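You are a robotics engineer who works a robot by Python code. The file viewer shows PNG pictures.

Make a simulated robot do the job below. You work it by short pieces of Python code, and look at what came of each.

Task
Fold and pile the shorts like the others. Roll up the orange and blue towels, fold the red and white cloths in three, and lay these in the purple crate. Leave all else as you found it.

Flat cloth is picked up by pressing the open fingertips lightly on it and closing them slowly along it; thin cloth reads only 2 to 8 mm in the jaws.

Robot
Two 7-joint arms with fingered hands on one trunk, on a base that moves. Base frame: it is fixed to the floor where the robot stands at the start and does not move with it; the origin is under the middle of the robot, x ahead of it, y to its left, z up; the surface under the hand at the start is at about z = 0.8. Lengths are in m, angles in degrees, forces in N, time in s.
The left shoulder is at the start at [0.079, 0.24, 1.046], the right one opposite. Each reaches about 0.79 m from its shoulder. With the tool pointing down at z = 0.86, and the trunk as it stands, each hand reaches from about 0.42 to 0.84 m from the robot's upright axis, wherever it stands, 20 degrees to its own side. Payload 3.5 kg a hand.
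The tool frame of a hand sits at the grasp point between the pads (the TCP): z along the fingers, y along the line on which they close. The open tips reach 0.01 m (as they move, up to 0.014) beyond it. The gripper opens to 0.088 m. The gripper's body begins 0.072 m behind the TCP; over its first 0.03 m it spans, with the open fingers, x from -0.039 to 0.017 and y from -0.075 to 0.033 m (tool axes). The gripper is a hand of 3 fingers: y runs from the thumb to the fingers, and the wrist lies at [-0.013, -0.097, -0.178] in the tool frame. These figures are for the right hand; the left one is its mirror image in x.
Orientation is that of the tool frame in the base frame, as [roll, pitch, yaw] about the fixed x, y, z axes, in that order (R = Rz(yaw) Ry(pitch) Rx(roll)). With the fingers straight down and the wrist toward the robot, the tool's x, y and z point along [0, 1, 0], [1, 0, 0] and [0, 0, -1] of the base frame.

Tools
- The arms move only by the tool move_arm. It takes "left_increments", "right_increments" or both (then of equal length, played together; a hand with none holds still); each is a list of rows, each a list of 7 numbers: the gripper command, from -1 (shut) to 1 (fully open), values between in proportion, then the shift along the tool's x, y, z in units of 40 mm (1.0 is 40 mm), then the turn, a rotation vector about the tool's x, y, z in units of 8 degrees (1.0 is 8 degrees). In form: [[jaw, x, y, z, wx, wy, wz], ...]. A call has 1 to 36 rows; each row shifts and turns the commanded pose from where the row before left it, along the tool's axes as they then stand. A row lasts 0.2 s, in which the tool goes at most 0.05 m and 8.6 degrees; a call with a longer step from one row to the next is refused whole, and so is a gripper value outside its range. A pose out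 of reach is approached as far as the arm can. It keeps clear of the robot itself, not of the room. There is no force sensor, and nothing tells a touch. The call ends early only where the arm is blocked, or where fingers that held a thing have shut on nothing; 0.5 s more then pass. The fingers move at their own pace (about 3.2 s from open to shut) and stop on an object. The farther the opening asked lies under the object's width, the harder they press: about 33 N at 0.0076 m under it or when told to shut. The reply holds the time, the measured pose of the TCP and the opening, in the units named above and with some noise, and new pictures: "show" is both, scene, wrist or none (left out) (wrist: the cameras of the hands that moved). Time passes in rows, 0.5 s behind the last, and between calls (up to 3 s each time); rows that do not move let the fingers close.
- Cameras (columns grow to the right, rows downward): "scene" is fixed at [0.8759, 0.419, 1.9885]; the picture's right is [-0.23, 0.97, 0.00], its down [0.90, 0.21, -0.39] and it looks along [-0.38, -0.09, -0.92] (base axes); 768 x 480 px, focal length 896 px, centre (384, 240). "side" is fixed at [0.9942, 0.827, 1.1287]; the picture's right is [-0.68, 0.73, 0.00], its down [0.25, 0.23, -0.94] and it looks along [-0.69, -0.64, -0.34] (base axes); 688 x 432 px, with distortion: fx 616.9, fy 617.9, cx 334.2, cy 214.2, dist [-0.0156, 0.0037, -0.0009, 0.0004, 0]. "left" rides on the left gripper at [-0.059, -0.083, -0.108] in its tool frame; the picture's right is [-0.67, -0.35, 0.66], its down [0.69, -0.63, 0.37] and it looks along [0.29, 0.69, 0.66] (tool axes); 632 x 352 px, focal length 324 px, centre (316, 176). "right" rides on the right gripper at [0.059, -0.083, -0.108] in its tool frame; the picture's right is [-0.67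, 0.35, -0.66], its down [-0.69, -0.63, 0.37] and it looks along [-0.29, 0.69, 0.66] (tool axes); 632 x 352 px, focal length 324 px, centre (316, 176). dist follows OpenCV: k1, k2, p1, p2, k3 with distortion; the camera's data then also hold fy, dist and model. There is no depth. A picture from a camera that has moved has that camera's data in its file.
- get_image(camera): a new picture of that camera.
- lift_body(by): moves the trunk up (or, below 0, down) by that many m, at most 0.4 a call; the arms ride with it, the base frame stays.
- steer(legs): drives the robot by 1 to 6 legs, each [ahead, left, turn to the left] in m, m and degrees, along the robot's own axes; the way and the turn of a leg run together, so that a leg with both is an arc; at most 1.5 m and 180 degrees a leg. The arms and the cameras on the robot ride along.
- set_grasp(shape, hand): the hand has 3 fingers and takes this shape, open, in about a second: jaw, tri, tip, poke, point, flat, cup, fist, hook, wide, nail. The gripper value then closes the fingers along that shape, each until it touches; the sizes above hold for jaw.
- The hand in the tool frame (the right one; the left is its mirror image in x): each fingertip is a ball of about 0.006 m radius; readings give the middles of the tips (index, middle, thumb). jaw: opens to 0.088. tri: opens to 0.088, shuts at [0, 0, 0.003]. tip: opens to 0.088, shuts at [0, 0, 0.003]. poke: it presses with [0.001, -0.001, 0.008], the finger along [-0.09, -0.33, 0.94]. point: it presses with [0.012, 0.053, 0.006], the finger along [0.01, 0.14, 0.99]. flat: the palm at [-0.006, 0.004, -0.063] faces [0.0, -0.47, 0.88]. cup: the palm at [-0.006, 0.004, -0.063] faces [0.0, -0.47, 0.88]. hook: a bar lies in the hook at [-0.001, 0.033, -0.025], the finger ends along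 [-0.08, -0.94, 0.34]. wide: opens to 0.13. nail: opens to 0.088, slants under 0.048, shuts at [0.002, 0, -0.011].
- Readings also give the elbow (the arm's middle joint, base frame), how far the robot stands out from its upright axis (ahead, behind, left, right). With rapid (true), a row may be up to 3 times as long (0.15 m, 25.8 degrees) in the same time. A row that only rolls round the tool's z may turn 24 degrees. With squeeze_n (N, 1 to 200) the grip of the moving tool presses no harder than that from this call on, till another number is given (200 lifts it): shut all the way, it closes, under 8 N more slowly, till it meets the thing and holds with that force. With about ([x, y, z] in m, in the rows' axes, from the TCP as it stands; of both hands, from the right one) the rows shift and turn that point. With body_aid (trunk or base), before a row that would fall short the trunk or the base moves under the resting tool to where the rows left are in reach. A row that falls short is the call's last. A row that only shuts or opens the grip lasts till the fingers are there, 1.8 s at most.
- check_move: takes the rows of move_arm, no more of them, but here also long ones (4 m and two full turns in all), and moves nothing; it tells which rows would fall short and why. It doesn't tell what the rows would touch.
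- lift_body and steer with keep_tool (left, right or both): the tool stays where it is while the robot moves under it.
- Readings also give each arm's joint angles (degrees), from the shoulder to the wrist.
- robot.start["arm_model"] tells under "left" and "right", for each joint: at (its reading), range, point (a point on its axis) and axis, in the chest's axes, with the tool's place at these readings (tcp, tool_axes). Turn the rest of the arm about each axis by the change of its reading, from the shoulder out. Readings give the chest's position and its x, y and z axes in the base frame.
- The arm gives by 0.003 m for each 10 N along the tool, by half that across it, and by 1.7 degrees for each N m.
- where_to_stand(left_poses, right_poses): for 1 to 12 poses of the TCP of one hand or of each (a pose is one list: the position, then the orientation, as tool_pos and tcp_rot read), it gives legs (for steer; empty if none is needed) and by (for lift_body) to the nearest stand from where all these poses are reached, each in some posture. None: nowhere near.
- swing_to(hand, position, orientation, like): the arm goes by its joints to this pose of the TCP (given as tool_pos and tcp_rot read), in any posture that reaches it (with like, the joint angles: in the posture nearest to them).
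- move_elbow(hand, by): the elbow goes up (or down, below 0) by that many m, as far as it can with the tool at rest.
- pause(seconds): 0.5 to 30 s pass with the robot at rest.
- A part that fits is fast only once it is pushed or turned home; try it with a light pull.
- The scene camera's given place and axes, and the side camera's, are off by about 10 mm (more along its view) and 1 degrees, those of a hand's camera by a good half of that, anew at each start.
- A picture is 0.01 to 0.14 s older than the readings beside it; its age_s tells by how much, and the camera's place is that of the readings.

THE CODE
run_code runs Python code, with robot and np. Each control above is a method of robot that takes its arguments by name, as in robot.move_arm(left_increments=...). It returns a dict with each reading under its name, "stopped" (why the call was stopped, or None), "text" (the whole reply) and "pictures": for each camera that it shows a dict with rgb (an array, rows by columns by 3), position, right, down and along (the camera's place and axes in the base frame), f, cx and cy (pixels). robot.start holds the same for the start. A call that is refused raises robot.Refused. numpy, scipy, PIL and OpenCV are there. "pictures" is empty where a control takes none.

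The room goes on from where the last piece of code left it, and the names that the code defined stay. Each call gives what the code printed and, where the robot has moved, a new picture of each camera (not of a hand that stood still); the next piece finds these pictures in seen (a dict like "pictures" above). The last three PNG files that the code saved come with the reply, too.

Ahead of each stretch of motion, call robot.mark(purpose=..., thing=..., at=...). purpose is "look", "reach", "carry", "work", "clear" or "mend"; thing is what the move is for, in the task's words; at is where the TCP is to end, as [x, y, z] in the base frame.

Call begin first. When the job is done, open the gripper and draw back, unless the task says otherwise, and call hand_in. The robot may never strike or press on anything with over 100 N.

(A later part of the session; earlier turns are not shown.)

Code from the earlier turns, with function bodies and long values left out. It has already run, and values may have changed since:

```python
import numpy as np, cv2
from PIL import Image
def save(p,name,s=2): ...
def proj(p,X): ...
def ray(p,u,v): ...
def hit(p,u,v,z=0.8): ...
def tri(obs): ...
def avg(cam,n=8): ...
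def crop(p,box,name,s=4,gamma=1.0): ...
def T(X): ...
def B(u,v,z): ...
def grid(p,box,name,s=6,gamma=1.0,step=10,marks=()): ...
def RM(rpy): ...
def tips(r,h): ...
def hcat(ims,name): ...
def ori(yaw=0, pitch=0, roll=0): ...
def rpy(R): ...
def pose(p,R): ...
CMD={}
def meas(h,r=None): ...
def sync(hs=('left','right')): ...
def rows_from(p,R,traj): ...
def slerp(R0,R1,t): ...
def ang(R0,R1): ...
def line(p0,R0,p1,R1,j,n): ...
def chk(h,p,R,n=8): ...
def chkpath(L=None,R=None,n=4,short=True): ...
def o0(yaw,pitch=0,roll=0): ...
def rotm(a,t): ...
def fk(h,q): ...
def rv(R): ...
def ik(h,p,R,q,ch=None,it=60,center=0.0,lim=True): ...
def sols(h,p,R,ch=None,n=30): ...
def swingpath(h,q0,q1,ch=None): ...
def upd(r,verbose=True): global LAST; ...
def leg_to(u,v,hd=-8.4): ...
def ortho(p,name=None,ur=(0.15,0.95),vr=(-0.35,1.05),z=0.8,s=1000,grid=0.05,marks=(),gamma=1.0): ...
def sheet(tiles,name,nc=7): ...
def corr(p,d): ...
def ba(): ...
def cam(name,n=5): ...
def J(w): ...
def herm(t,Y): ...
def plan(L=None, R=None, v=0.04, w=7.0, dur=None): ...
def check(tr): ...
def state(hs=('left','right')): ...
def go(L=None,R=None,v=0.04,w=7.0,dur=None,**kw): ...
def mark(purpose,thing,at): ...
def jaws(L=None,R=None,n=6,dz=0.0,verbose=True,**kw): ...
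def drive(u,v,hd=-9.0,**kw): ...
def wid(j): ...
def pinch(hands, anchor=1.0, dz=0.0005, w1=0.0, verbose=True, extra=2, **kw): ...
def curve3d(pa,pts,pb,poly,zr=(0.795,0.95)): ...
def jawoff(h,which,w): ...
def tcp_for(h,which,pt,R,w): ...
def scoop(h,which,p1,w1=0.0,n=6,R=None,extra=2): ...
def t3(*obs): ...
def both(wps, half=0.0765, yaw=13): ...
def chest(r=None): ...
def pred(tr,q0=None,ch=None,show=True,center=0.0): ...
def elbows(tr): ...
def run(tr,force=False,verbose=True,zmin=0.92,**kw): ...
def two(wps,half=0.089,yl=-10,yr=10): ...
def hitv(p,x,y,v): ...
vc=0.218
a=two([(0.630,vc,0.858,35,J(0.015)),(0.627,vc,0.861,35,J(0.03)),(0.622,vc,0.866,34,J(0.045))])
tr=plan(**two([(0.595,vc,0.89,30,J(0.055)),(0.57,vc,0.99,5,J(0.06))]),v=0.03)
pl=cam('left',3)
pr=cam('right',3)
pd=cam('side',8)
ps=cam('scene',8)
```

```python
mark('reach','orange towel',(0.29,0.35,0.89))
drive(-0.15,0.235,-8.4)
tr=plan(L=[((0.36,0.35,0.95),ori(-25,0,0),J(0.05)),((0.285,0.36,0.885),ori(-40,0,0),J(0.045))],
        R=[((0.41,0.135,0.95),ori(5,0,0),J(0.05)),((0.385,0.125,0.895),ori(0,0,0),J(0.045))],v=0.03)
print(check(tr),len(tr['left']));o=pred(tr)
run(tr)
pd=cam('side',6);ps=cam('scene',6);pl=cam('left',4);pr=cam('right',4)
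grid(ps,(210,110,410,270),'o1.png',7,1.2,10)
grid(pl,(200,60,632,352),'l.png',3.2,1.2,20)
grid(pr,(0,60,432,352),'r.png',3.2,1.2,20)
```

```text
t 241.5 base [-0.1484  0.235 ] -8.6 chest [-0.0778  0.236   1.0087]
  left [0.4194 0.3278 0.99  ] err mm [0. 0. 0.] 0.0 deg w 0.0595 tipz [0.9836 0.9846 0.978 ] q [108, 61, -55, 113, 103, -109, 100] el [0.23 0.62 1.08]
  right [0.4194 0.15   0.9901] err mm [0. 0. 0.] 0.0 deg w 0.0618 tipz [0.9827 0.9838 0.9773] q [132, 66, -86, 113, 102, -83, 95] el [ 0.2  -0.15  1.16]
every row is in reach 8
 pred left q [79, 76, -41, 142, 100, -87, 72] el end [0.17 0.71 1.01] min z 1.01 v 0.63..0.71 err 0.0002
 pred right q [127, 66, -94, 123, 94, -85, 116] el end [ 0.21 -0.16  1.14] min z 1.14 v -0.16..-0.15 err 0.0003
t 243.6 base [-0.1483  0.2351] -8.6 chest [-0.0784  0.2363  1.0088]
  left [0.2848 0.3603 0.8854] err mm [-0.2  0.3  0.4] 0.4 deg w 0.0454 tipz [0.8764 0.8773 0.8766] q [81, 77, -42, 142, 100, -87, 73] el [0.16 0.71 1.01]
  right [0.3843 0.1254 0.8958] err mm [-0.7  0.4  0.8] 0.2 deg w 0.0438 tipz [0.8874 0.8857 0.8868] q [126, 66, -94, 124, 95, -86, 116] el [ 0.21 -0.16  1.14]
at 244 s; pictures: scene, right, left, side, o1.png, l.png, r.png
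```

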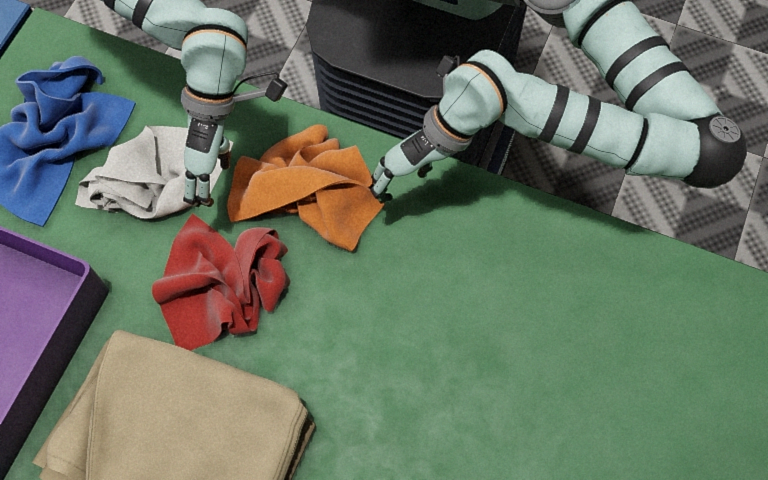

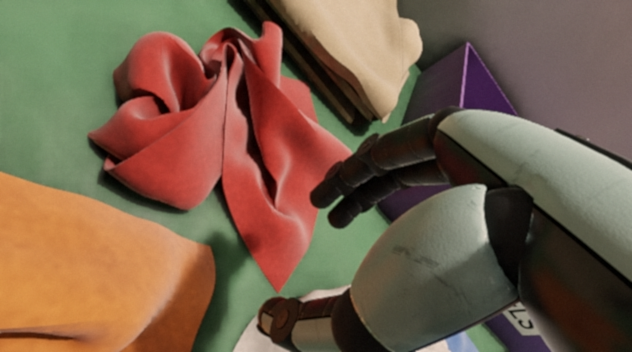

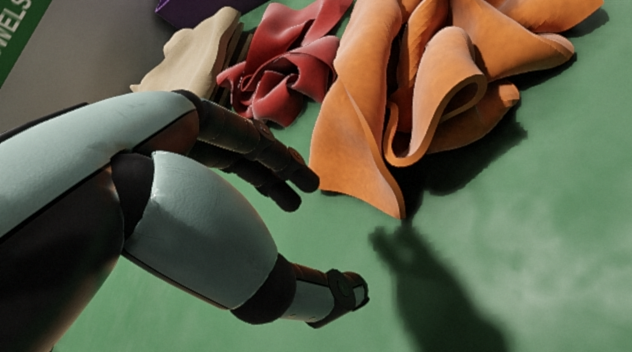

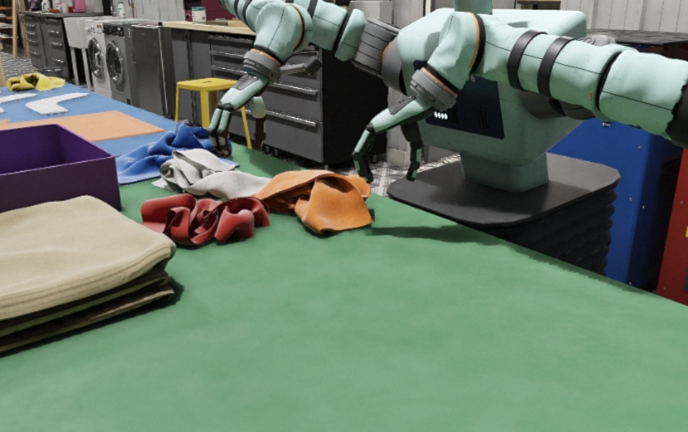

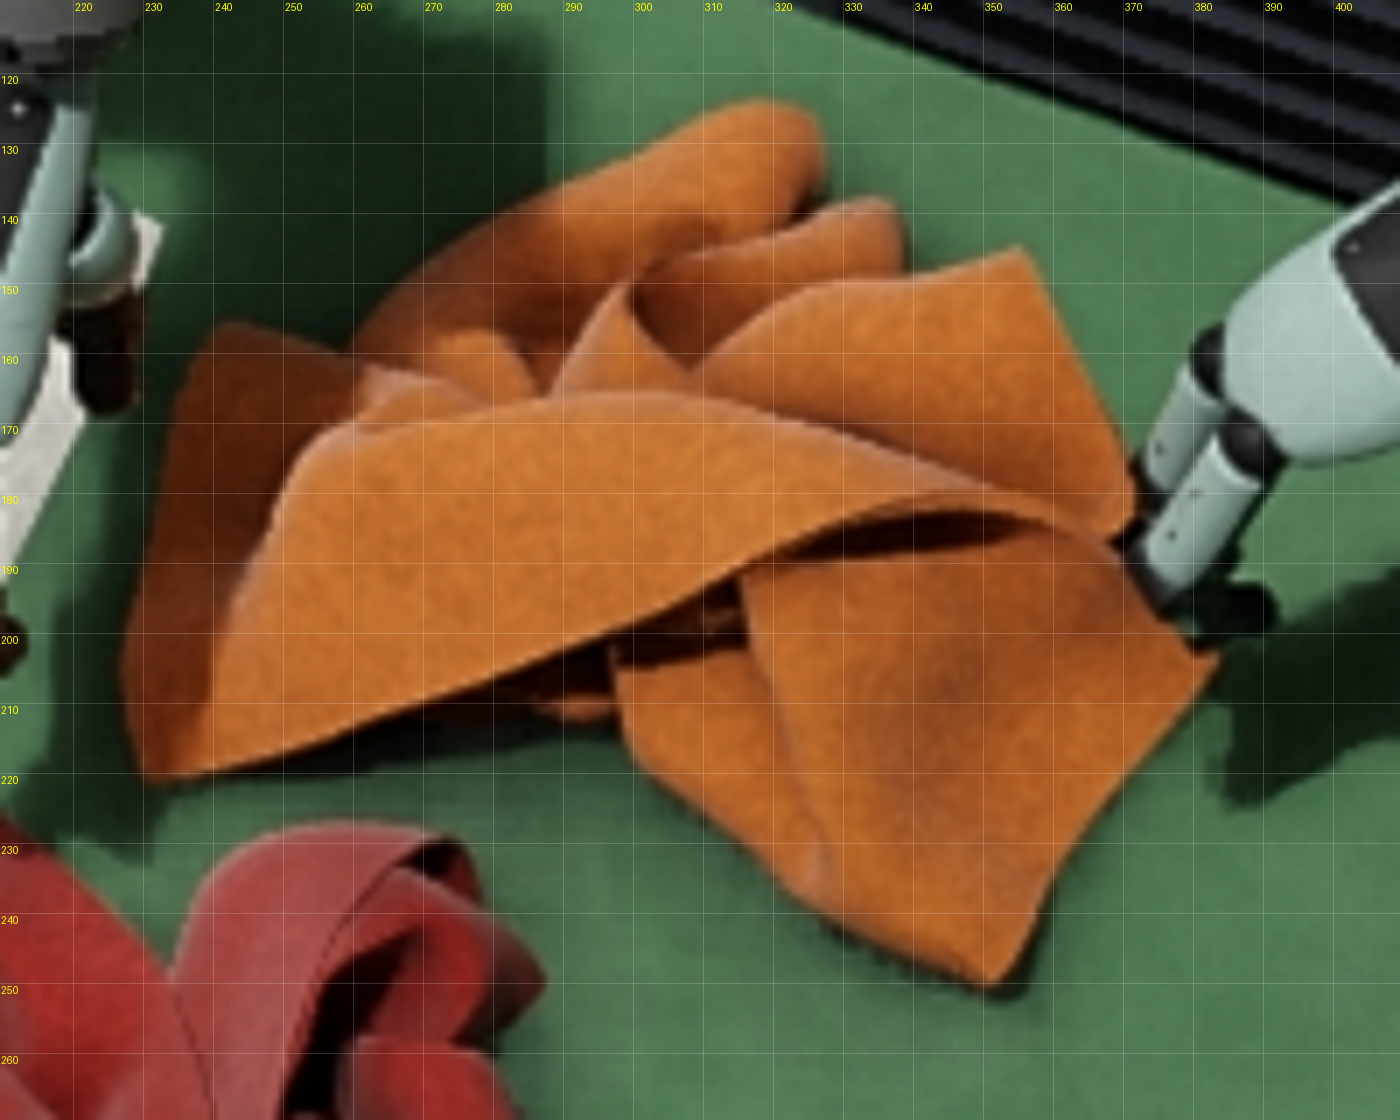

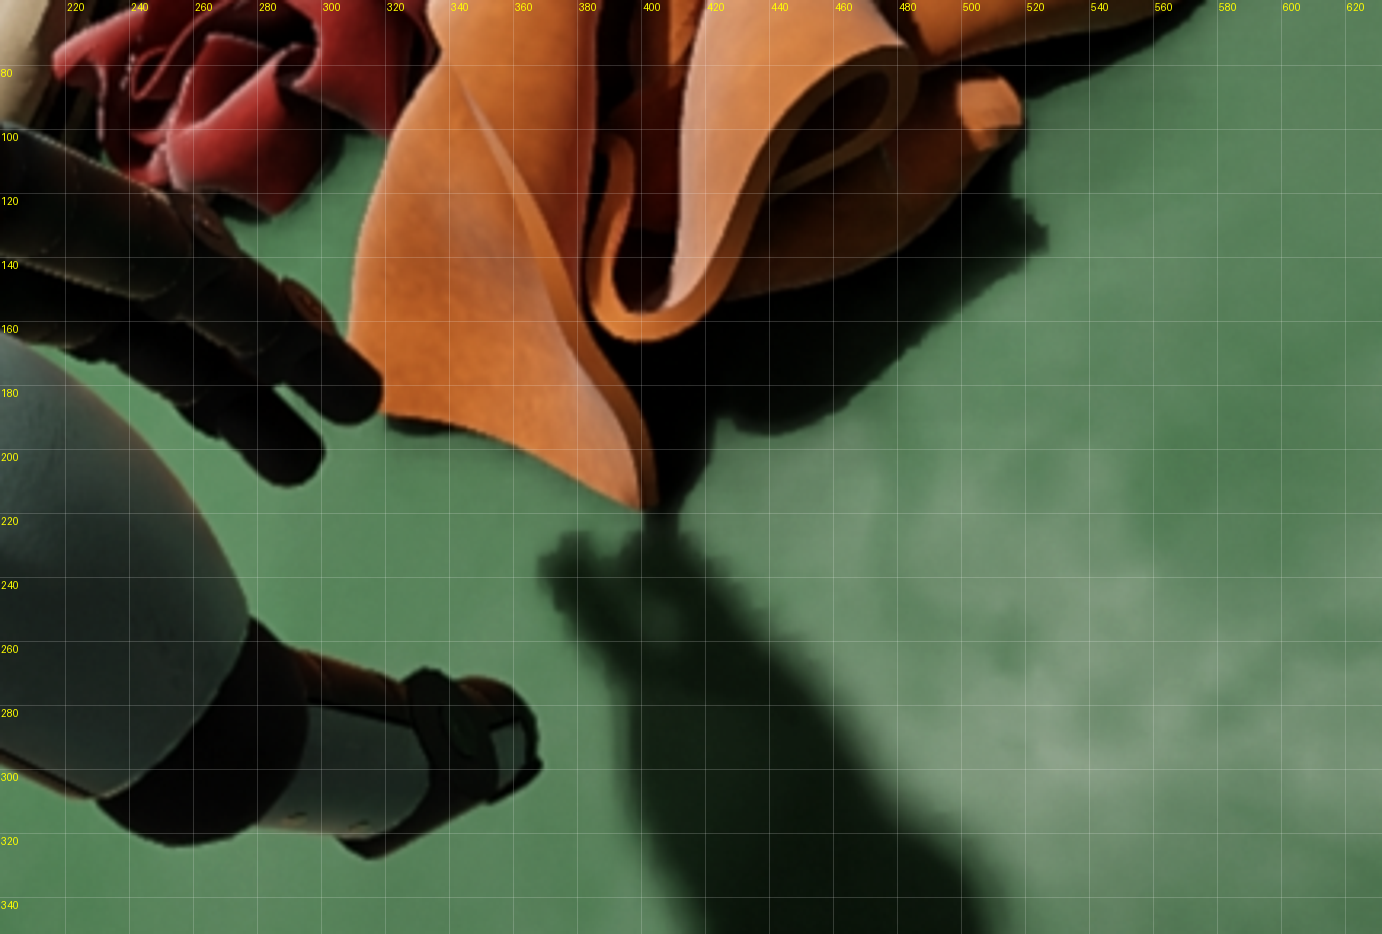

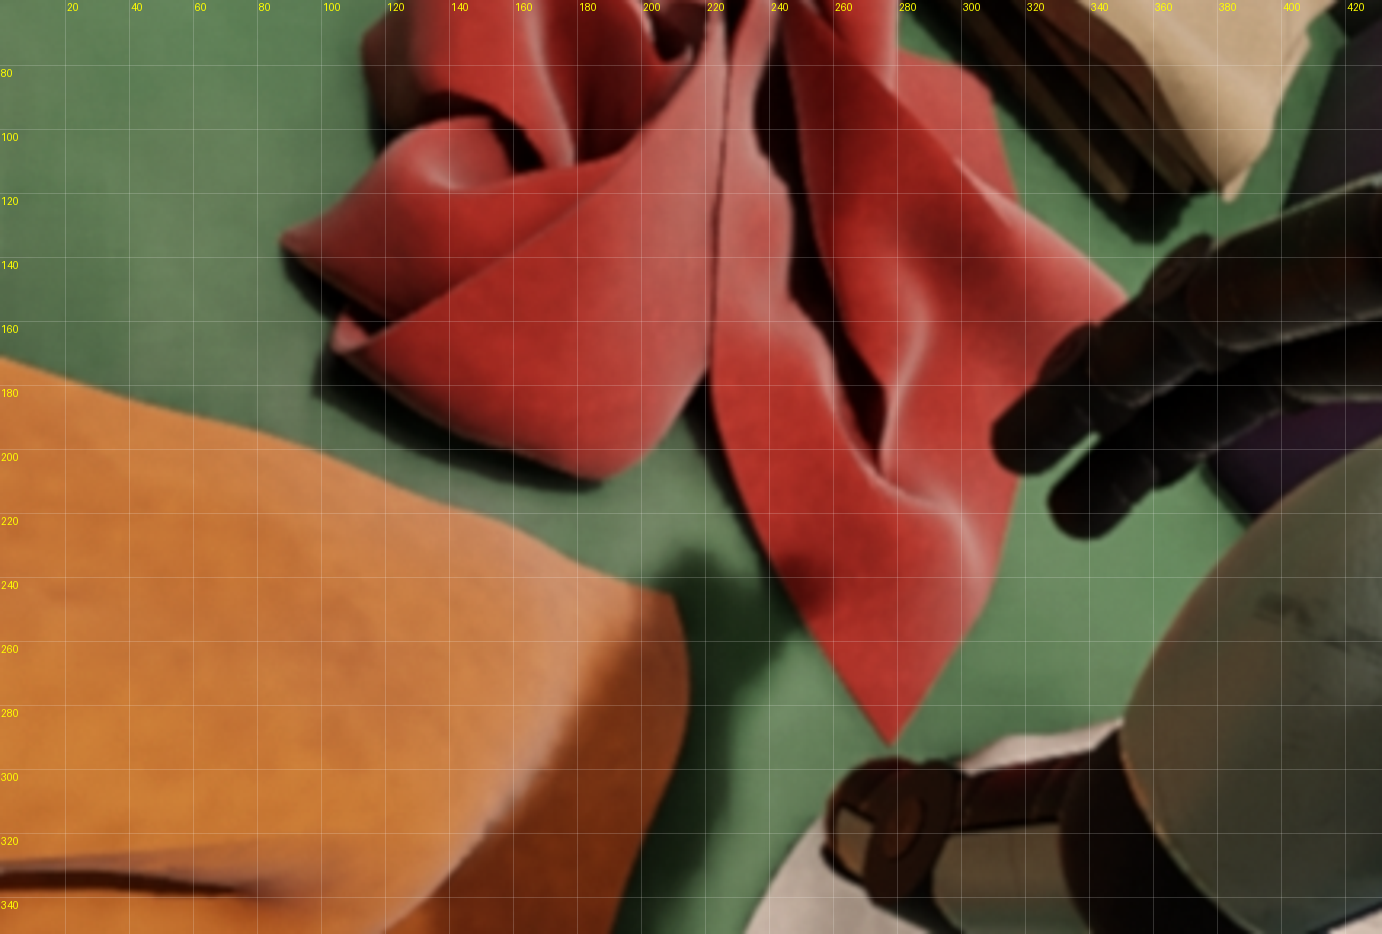

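```python
C1=t3((ps,230,221.5),(pr,210,246))
C2=t3((ps,383.5,203),(pd,372,221),(pl,402,218))
t3((ps,351.5,250.5),(pd,319,231))
edge=[(230,221.5),(250,217),(270,209.5),(290,202),(310,193),(330,184),(345,181),(358,183),(369,189),(376,198),(383,203)]
print('arch');A=curve3d(pd,[(260,199),(280,190),(300,184),(315,177),(330,174),(345,178),(357,188),(364,203),(368,212)],ps,edge)
print('C1 edge');curve3d(pr,[(180,237),(150,220),(100,202),(50,187)],ps,edge)
print('C1 side');curve3d(pr,[(214,262),(214,285),(203,315),(192,345)],ps,[(230,221.5),(227,208),(228,196),(232,175),(238,157)])
print('C2 side');curve3d(pl,[(380,209),(360,199),(340,191),(322,188)],ps,[(383,203),(372,218),(361,233),(353,249)])
print('C2 arch');curve3d(pl,[(401,200),(392,182),(380,160),(365,120)],ps,edge)
P=np.array([C1]+A+[C2]);print('len',np.linalg.norm(np.diff(P,axis=0),axis=1).sum())
```

```text
[0.3995 0.1401 0.8072] [[0.1, 0.0], [0.2, 0.1]]
[0.2915 0.3342 0.8093] [[-0.4, -0.0], [0.4, 0.1], [-0.5, -0.0]]
[0.3788 0.3201 0.8118] [[-0.5, 0.4], [0.6, -0.1]]
arch
(260, 199) [0.3839 0.173  0.8225] 0.3
(280, 190) [0.3658 0.2036 0.841 ] 0.2
(300, 184) [0.3464 0.23   0.853 ] 0.2
(315, 177) [0.3328 0.2503 0.866 ] 0.2
(330, 174) [0.3173 0.2672 0.8715] 0.3
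(345, 178) [0.304  0.2862 0.867 ] 0.1
(357, 188) [0.2967 0.3052 0.8545] 0.1
(364, 203) [0.2885 0.3118 0.831 ] 0.1
(368, 212) [0.2946 0.3277 0.8225] 0.2
C1 edge
(180, 237) [0.3898 0.1585 0.813 ] 0.2
(150, 220) [0.3816 0.1772 0.826 ] 0.2
(100, 202) [0.3694 0.198  0.838 ] 0.2
(50, 187) [0.3596 0.2133 0.846 ] 0.3
C1 side
(214, 262) [0.3908 0.1338 0.813 ] 0.1
(214, 285) [0.3784 0.1275 0.818 ] 0.1
(203, 315) [0.3651 0.1207 0.8095] 0.0
(192, 345) [0.351  0.1159 0.8065] 0.0
C2 side
(380, 209) [0.3087 0.3304 0.809 ] 0.1
(360, 199) [0.332  0.3239 0.803 ] 0.0
(340, 191) [0.3472 0.3213 0.8095] 0.8
(322, 188) [0.3523 0.3244 0.8235] 0.5
C2 arch
(401, 200) [0.291  0.3244 0.8155] 0.1
(392, 182) [0.2914 0.3177 0.829 ] 0.2
(380, 160) [0.2931 0.3099 0.8435] 0.2
(365, 120) [0.2988 0.2921 0.859 ] 0.1
len 0.27305318058136924
at 244 s; pictures: none, as the robot has not moved
```

```python
mark('reach','orange towel',(0.295,0.325,0.82))
drive(-0.15,0.42,-8.4,keep_tool='both')
Rl=ori(-28,24,0);Rr=ori(12,-10,0)
pL=tcp_for('left','thumb',(0.270,0.339,0.808),Rl,0.045)
pR=tcp_for('right','fingers',(0.411,0.160,0.8082),Rr,0.045)
print(pL,pR)
tr=plan(L=[(pL+[-0.004,0.004,0.025],Rl,J(0.045)),(pL,Rl,J(0.045))],R=[(pR+[-0.004,-0.002,0.03],Rr,J(0.045)),(pR,Rr,J(0.045))],v=[0.025,0.012])
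print(check(tr),len(tr['left']));o=pred(tr)
run(tr)
pd=cam('side',3);ps=cam('scene',3);pl=cam('left',3);pr=cam('right',3)
grid(pl,(200,100,520,352),'l.png',3.2,1.2,20)
grid(pr,(120,100,440,352),'r.png',3.2,1.2,20)
```

```text
t 247.9 base [-0.1541  0.4194] -8.4 chest [-0.0799  0.4176  1.0088]
  left [0.2848 0.3561 0.8849] err mm [0. 0. 0.] 0.0 deg w 0.0454 tipz [0.8758 0.8767 0.8762] q [103, 37, -61, 124, 93, -103, 99] el [0.28 0.71 1.01]
  right [0.3847 0.1212 0.8948] err mm [0. 0. 0.] 0.0 deg w 0.0438 tipz [0.8864 0.8847 0.8858] q [118, 100, -93, 126, 93, -70, 79] el [ 0.07 -0.09  1.11]
[0.2921 0.3273 0.8219] [0.3836 0.1562 0.8161]
every row is in reach 8
 pred left q [93, 29, -78, 130, 52, -113, 126] el end [0.27 0.68 0.94] min z 0.94 v 0.68..0.70 err 0.0002
 pred right q [110, 88, -96, 119, 94, -63, 67] el end [ 0.13 -0.07  1.09] min z 1.09 v -0.09..-0.07 err 0.0003
t 250.0 base [-0.1541  0.4193] -8.4 chest [-0.0803  0.418   1.0089]
  left [0.2916 0.328  0.8223] err mm [-0.5  0.7  0.4] 0.2 deg w 0.0451 tipz [0.8252 0.8245 0.8023] q [93, 28, -77, 130, 52, -114, 126] el [0.27 0.68 0.94]
  right [0.3835 0.1565 0.8167] err mm [-0.1  0.3  0.6] 0.2 deg w 0.0445 tipz [0.8028 0.8019 0.8128] q [109, 89, -95, 120, 94, -63, 67] el [ 0.13 -0.07  1.09]
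at 250 s; pictures: scene, right, left, side, l.png, r.png
```

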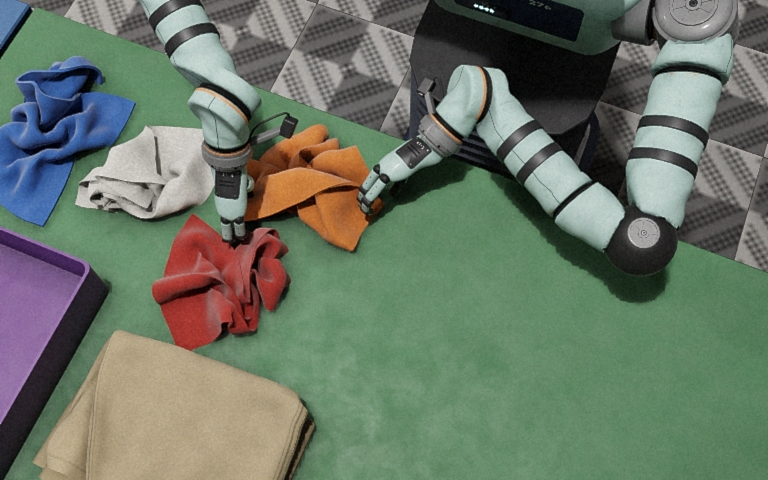

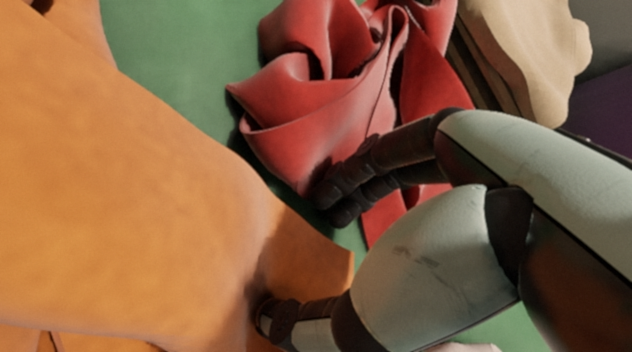

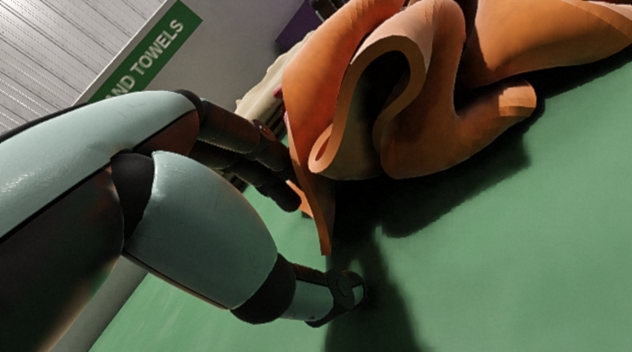

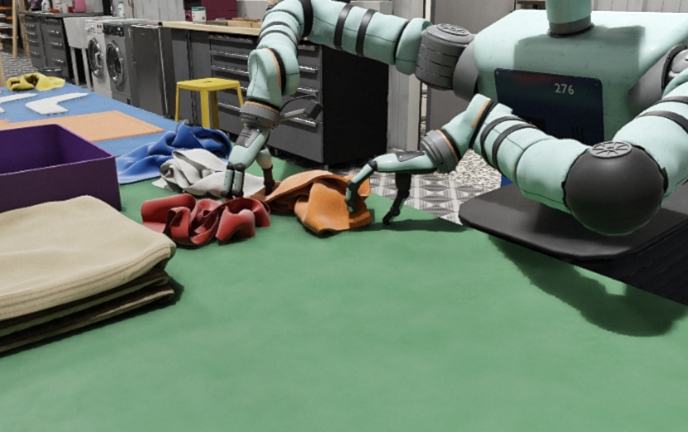

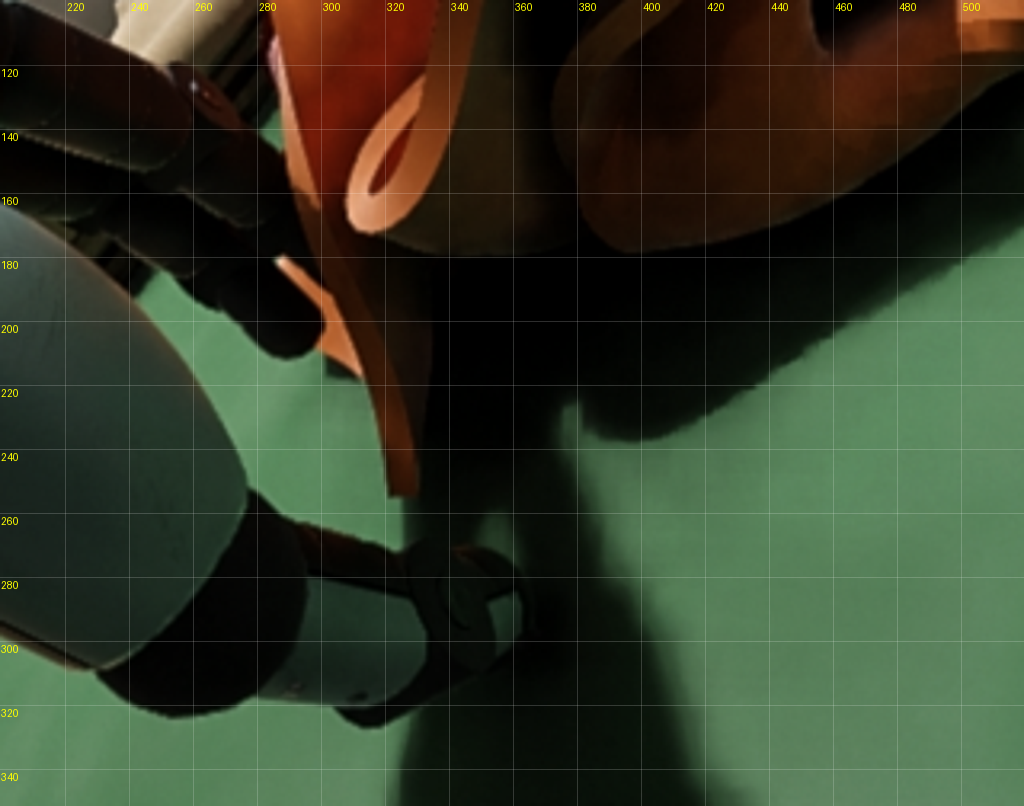

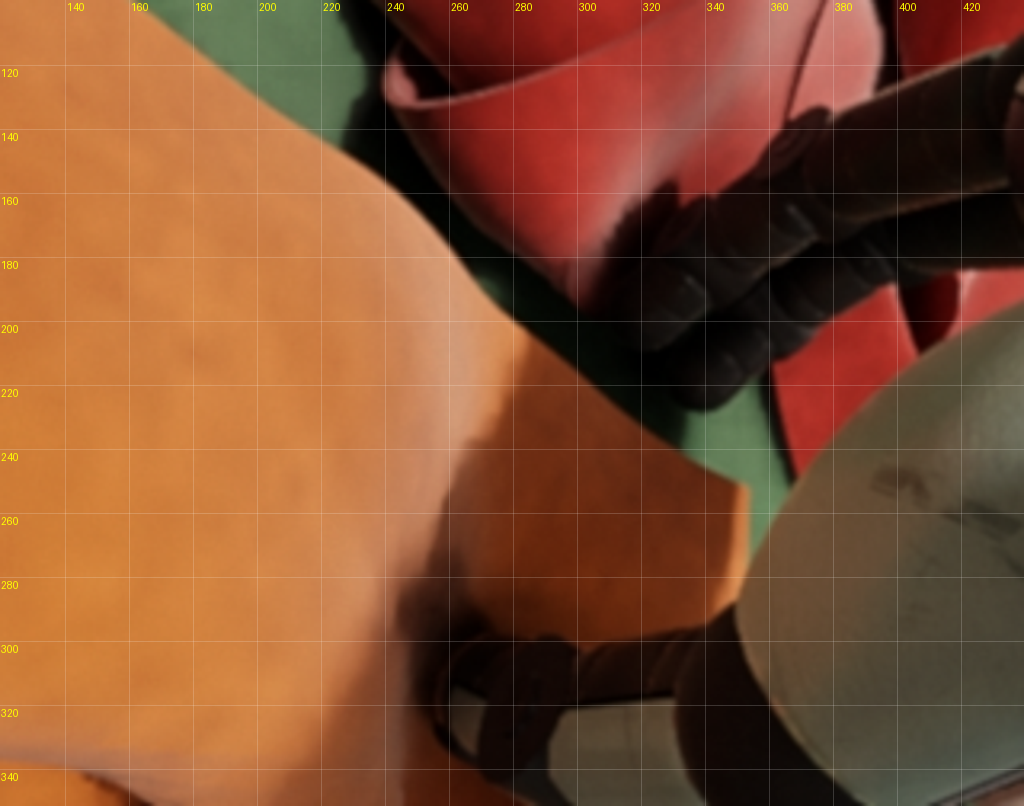

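```python
mark('reach','orange towel',(0.308,0.319,0.813))
run({'left':scoop('left','thumb',(0.305,0.320,0.8088),0.0,n=9,extra=3),'right':scoop('right','fingers',(0.374,0.152,0.8088),0.0,n=9,extra=3)},force=True)
pl=cam('left',3);pr=cam('right',3)
hcat([Image.fromarray(pl['rgb'][120:352,200:480].astype(np.uint8)).resize((840,696)),Image.fromarray(pr['rgb'][120:352,160:440].astype(np.uint8)).resize((840,696))],'w.png')
```

```text
t 253.6 base [-0.1542  0.4193] -8.4 chest [-0.0804  0.4183  1.0089]
  left [0.3099 0.3198 0.8138] err mm [1.  1.9 0.3] 0.4 deg w 0.0016 tipz [0.8083 0.809  0.8088] q [93, 28, -78, 126, 49, -108, 122] el [0.27 0.68 0.94]
  right [0.3692 0.1542 0.8155] err mm [0.9 1.4 2.7] 0.2 deg w 0.0048 tipz [0.8044 0.8069 0.8094] q [109, 91, -95, 123, 93, -63, 68] el [ 0.12 -0.07  1.09]
at 254 s; pictures: scene, right, left, side, w.png
```

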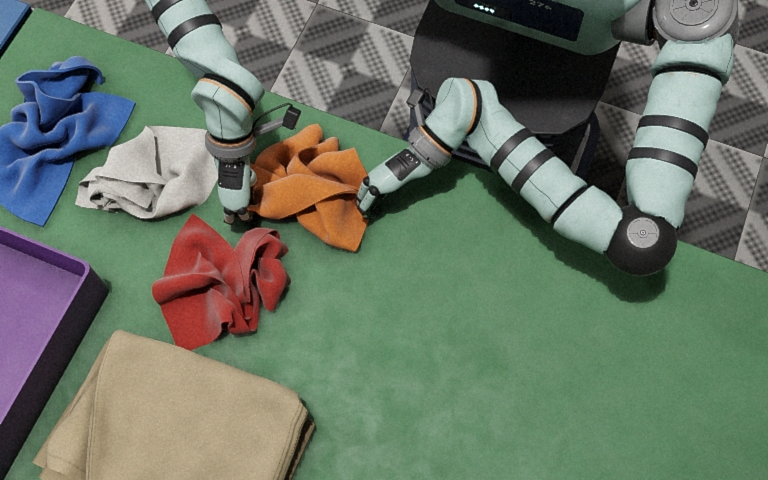

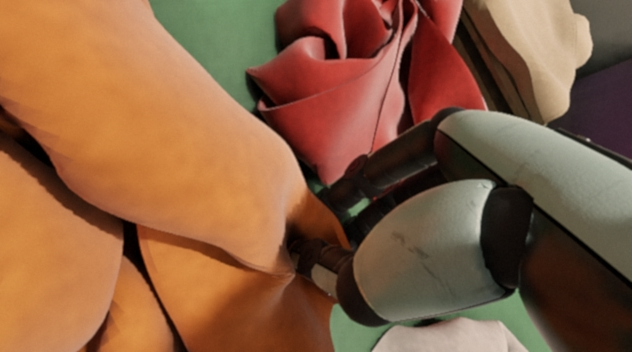

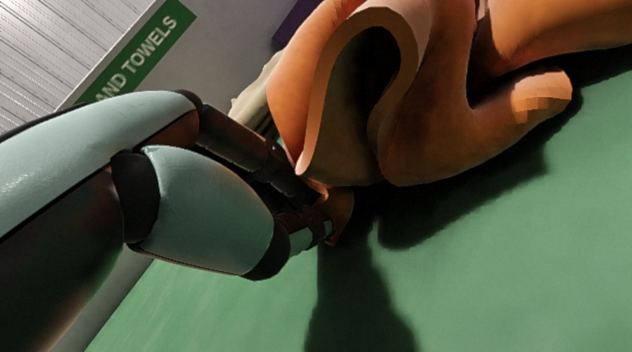

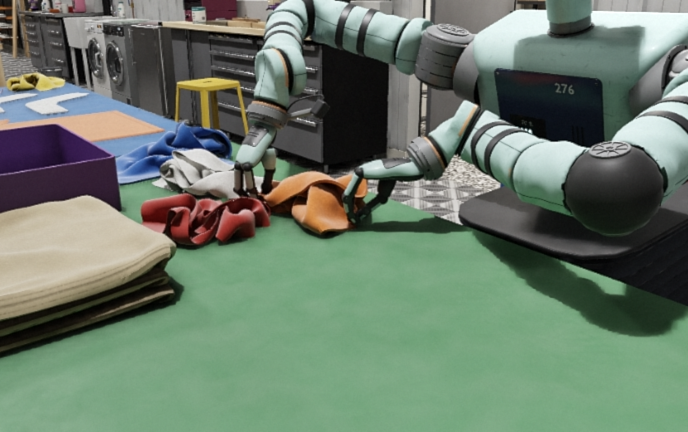

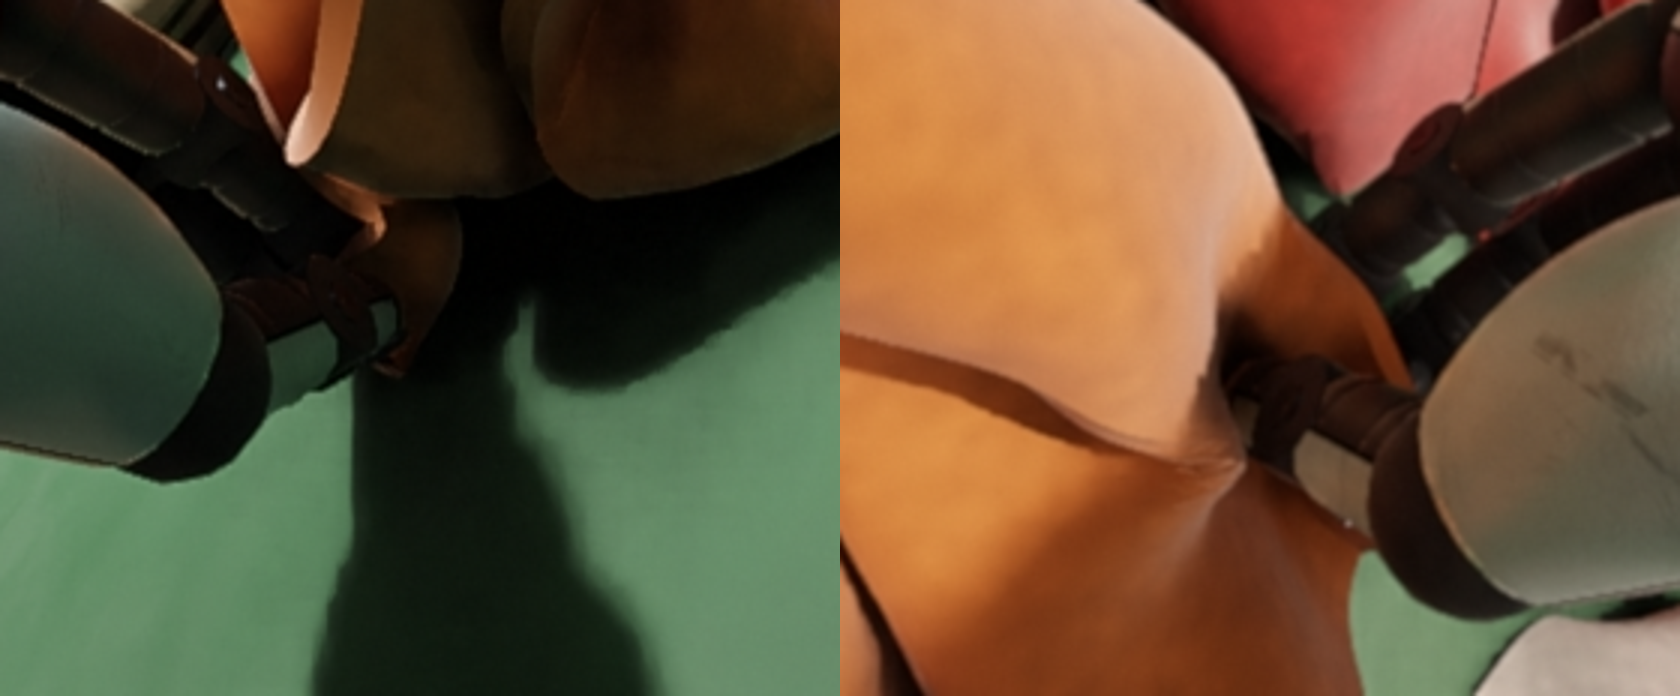

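```python
mark('carry','orange towel',(0.42,0.45,1.22))
tr=plan(L=[((0.315,0.335,0.87),ori(-25,20,0),-1),((0.35,0.42,1.03),ori(-15,20,0),-1),((0.42,0.555,1.22),ori(-10,35,0),-1)],
        R=[((0.365,0.158,0.87),ori(12,-3,0),-1),((0.36,0.21,1.03),ori(10,15,0),-1),((0.42,0.34,1.22),ori(10,35,0),-1)],v=[0.02,0.035,0.035])
print(check(tr),len(tr['left']));o=pred(tr)
run(tr)
pd=cam('side',3);ps=cam('scene',3);pl=cam('left',3);pr=cam('right',3)
crop(pd,(220,0,560,340),'s.png',3,1.2)
```

```text
every row is in reach 18
 pred left q [114, 62, -31, 107, 95, -115, 87] el end [0.22 0.81 1.12] min z 0.94 v 0.67..0.81 err 0.0022
 pred right q [145, 67, -75, 104, 95, -89, 93] el end [0.16 0.04 1.21] min z 1.09 v -0.08..0.04 err 0.0022
t 258.5 base [-0.1541  0.4193] -8.4 chest [-0.0794  0.4192  1.0081]
  left [0.4197 0.5575 1.2199] err mm [-0.3  2.5 -0.1] 0.2 deg w 0.0 tipz [1.2146 1.214  1.2141] q [117, 65, -35, 107, 96, -112, 88] el [0.21 0.82 1.13]
  right [0.4205 0.3423 1.2197] err mm [ 0.5  2.3 -0.3] 0.2 deg w 0.0022 tipz [1.2158 1.215  1.2126] q [147, 67, -76, 105, 95, -88, 93] el [0.16 0.04 1.22]
at 259 s; pictures: scene, right, left, side, s.png
```

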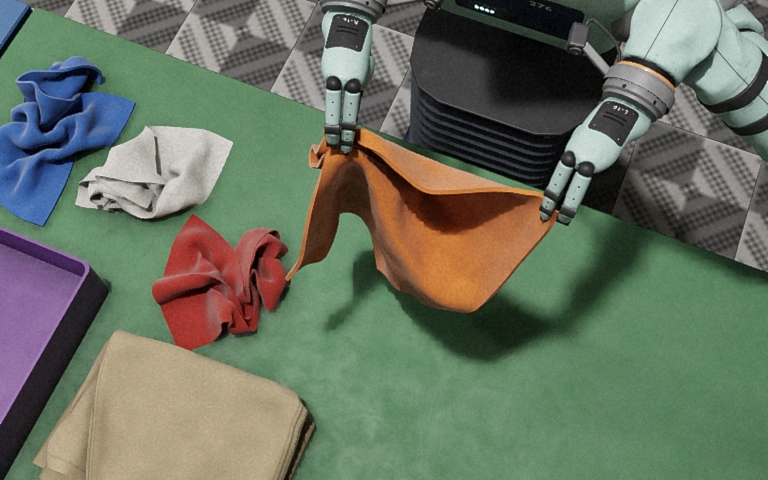

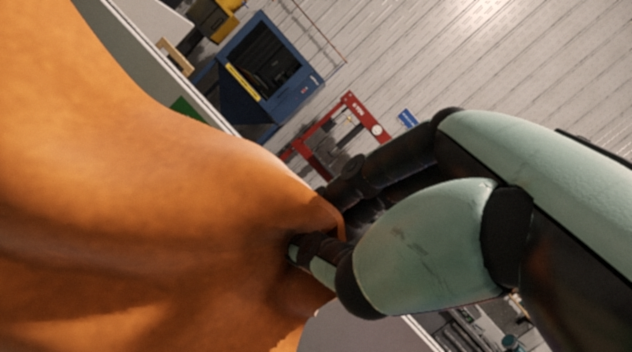

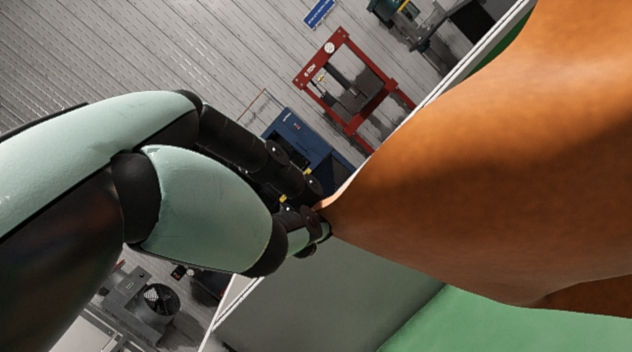

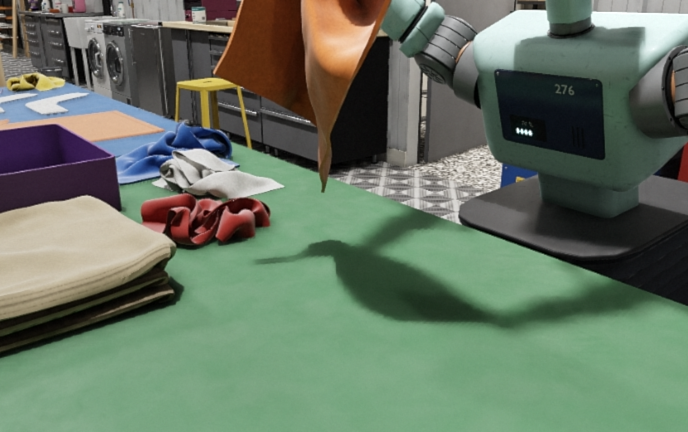

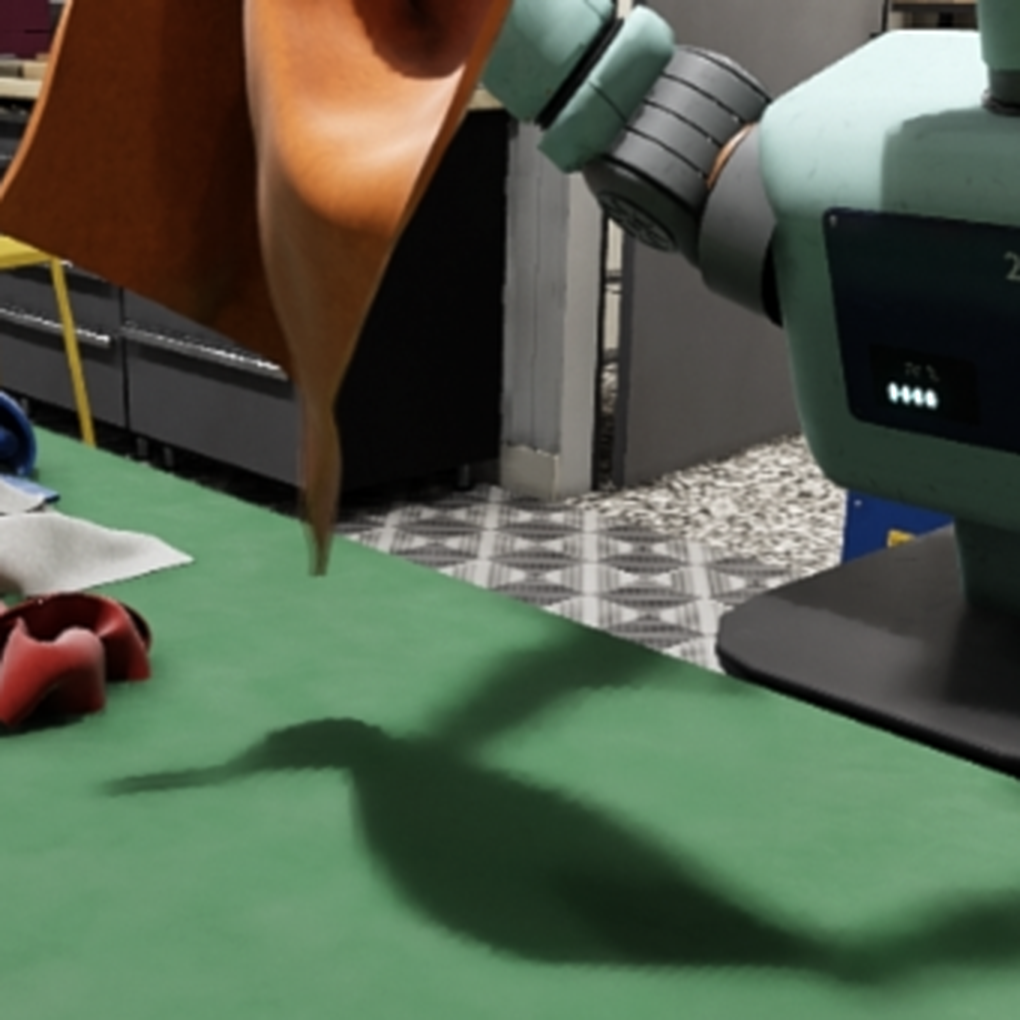

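```python
pd=cam('side',4);ps=cam('scene',4)
grid(ps,(270,100,600,330),'o1.png',4.5,1.2,10)
t3((ps,287,280),(pd,213,74))
t3((ps,400,292),(pd,323,192))
t3((ps,474,311),(pd,345,85))
crop(pl,(260,150,420,290),'l.png',6)
```

```text
[0.5206 0.3092 1.0399] [[-0.4, 0.4], [0.5, -0.1]]
[0.4436 0.4168 0.9069] [[-1.1, 0.8], [1.4, -0.3]]
[0.4843 0.5136 1.0467] [[-4.6, 3.0], [6.2, -1.7]]
at 262 s; pictures: o1.png, l.png
```

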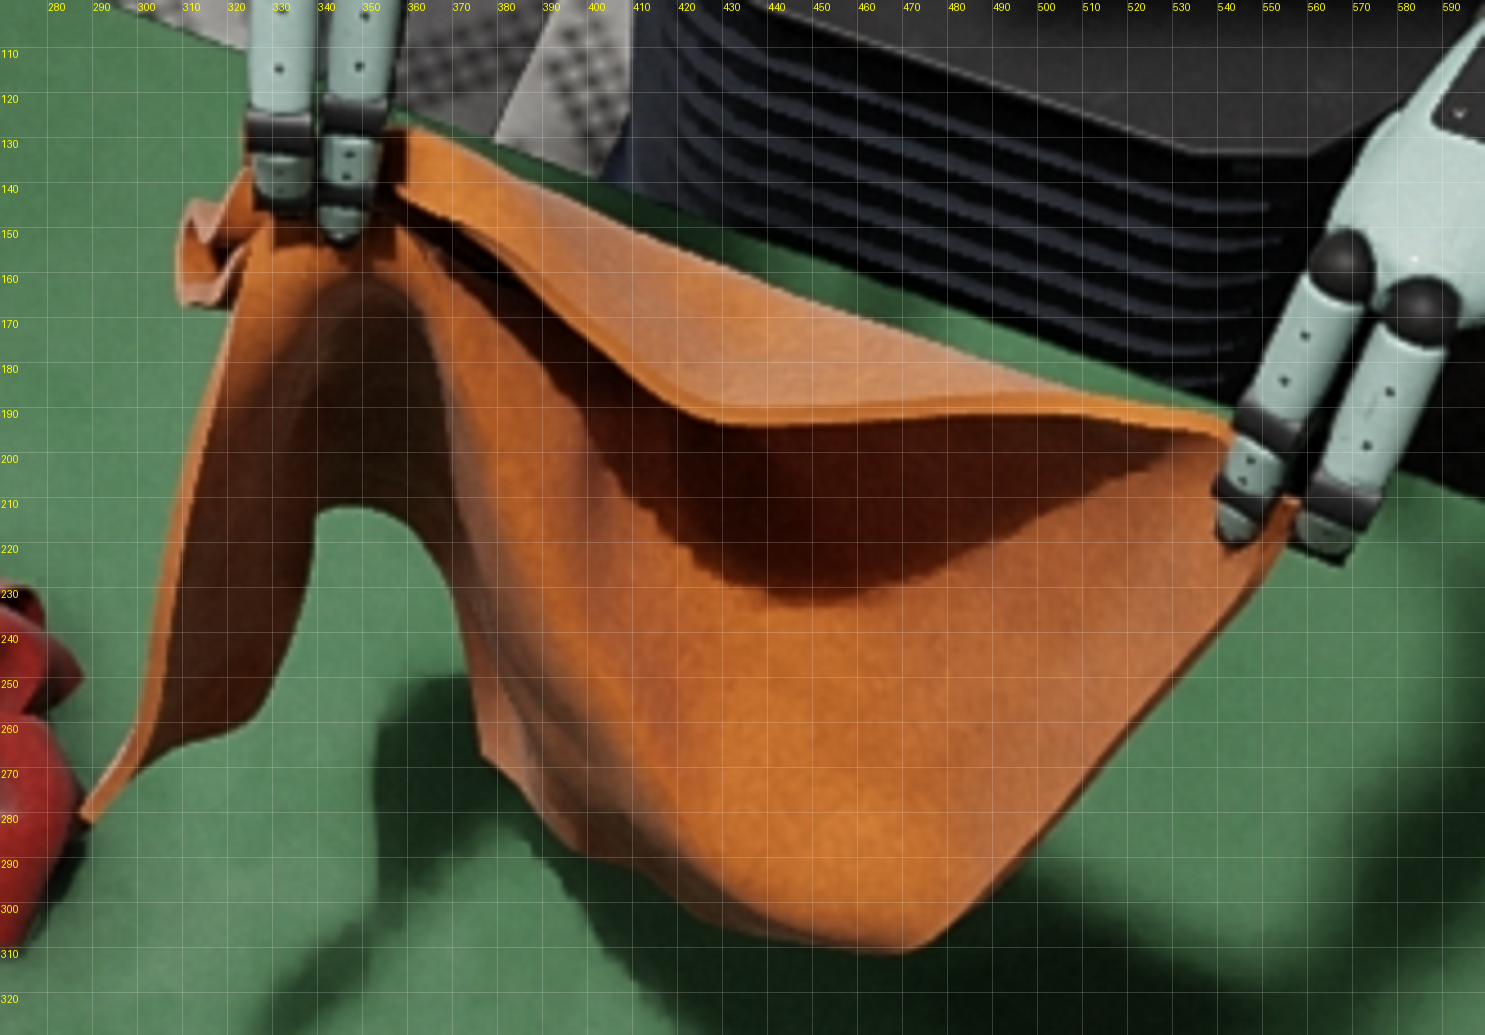

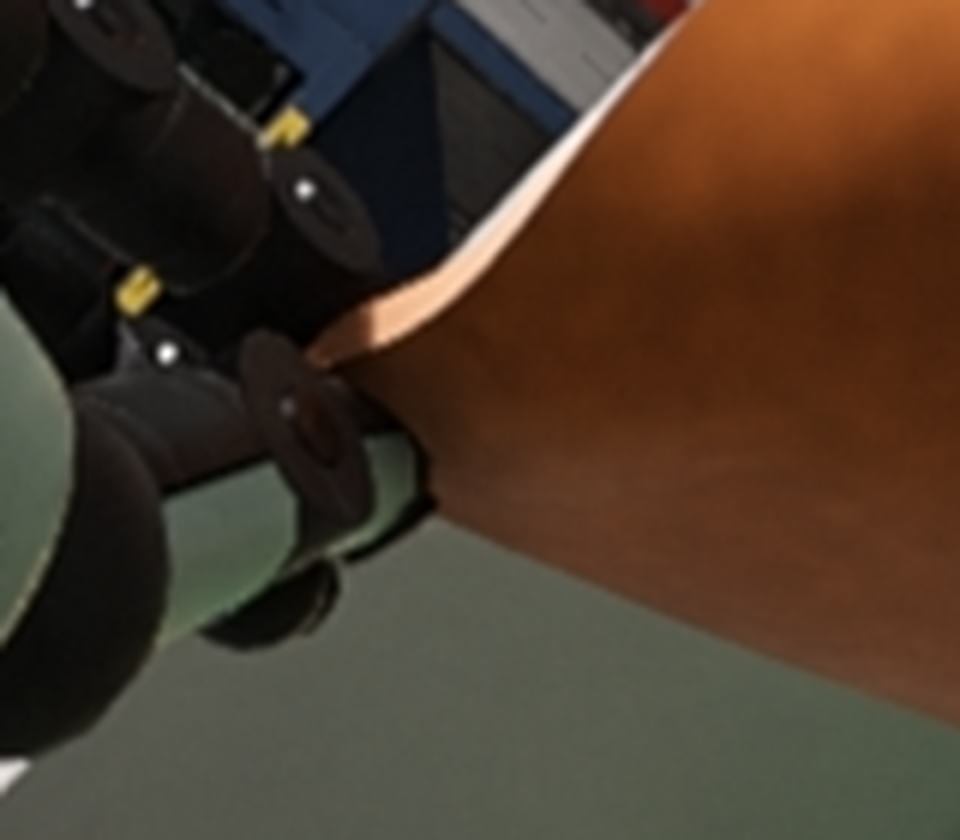

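```python
mark('mend','orange towel',(0.44,0.36,1.07))
tr=plan(L=[((0.44,0.55,1.245),ori(-10,25,-10),-1),((0.45,0.545,1.26),ori(-10,20,-25),-1)],
        R=[((0.44,0.375,1.14),ori(10,25,20),-1),((0.45,0.44,1.085),ori(10,15,45),-1)],v=0.025)
print(check(tr),len(tr['left']));o=pred(tr)
if run(tr):
    p,Q=CMD['right']
    tr={'right':[(p,Q,J(0.006*k)) for k in range(1,6)]+[(p-Q[:,2]*0.018*k+B(0,-0.006*k,0),Q,J(0.03+0.004*k)) for k in range(1,6)]}
    run(tr)
pd=cam('side',3);ps=cam('scene',3);pl=cam('left',3);pr=cam('right',3)
```

```text
every row is in reach 10
 pred left q [120, 57, -29, 78, 112, -106, 77] el end [0.23 0.78 1.13] min z 1.12 v 0.78..0.81 err 0.0003
 pred right q [119, 63, -70, 102, 90, -45, 94] el end [0.22 0.03 1.11] min z 1.11 v 0.02..0.04 err 0.0002
t 265.4 base [-0.1541  0.4193] -8.4 chest [-0.079   0.4193  1.0082]
  left [0.45   0.5477 1.2602] err mm [0.  2.7 0.2] 0.2 deg w 0.0 tipz [1.2549 1.2507 1.2535] q [120, 57, -28, 78, 112, -108, 78] el [0.22 0.78 1.14]
  right [0.4498 0.4421 1.0849] err mm [-0.2  2.1 -0.1] 0.4 deg w 0.0022 tipz [1.0822 1.0737 1.0812] q [119, 63, -70, 103, 90, -45, 95] el [0.22 0.04 1.12]
t 269.2 base [-0.1541  0.4193] -8.4 chest [-0.079   0.4191  1.0082]
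  right [0.4448 0.3463 1.1458] err mm [-0.   1.8 -0.7] 0.4 deg w 0.0493 tipz [1.1497 1.1384 1.1294] q [119, 76, -63, 100, 114, -52, 75] el [ 0.18 -0.02  1.12]
at 270 s; pictures: scene, right, left, side
```

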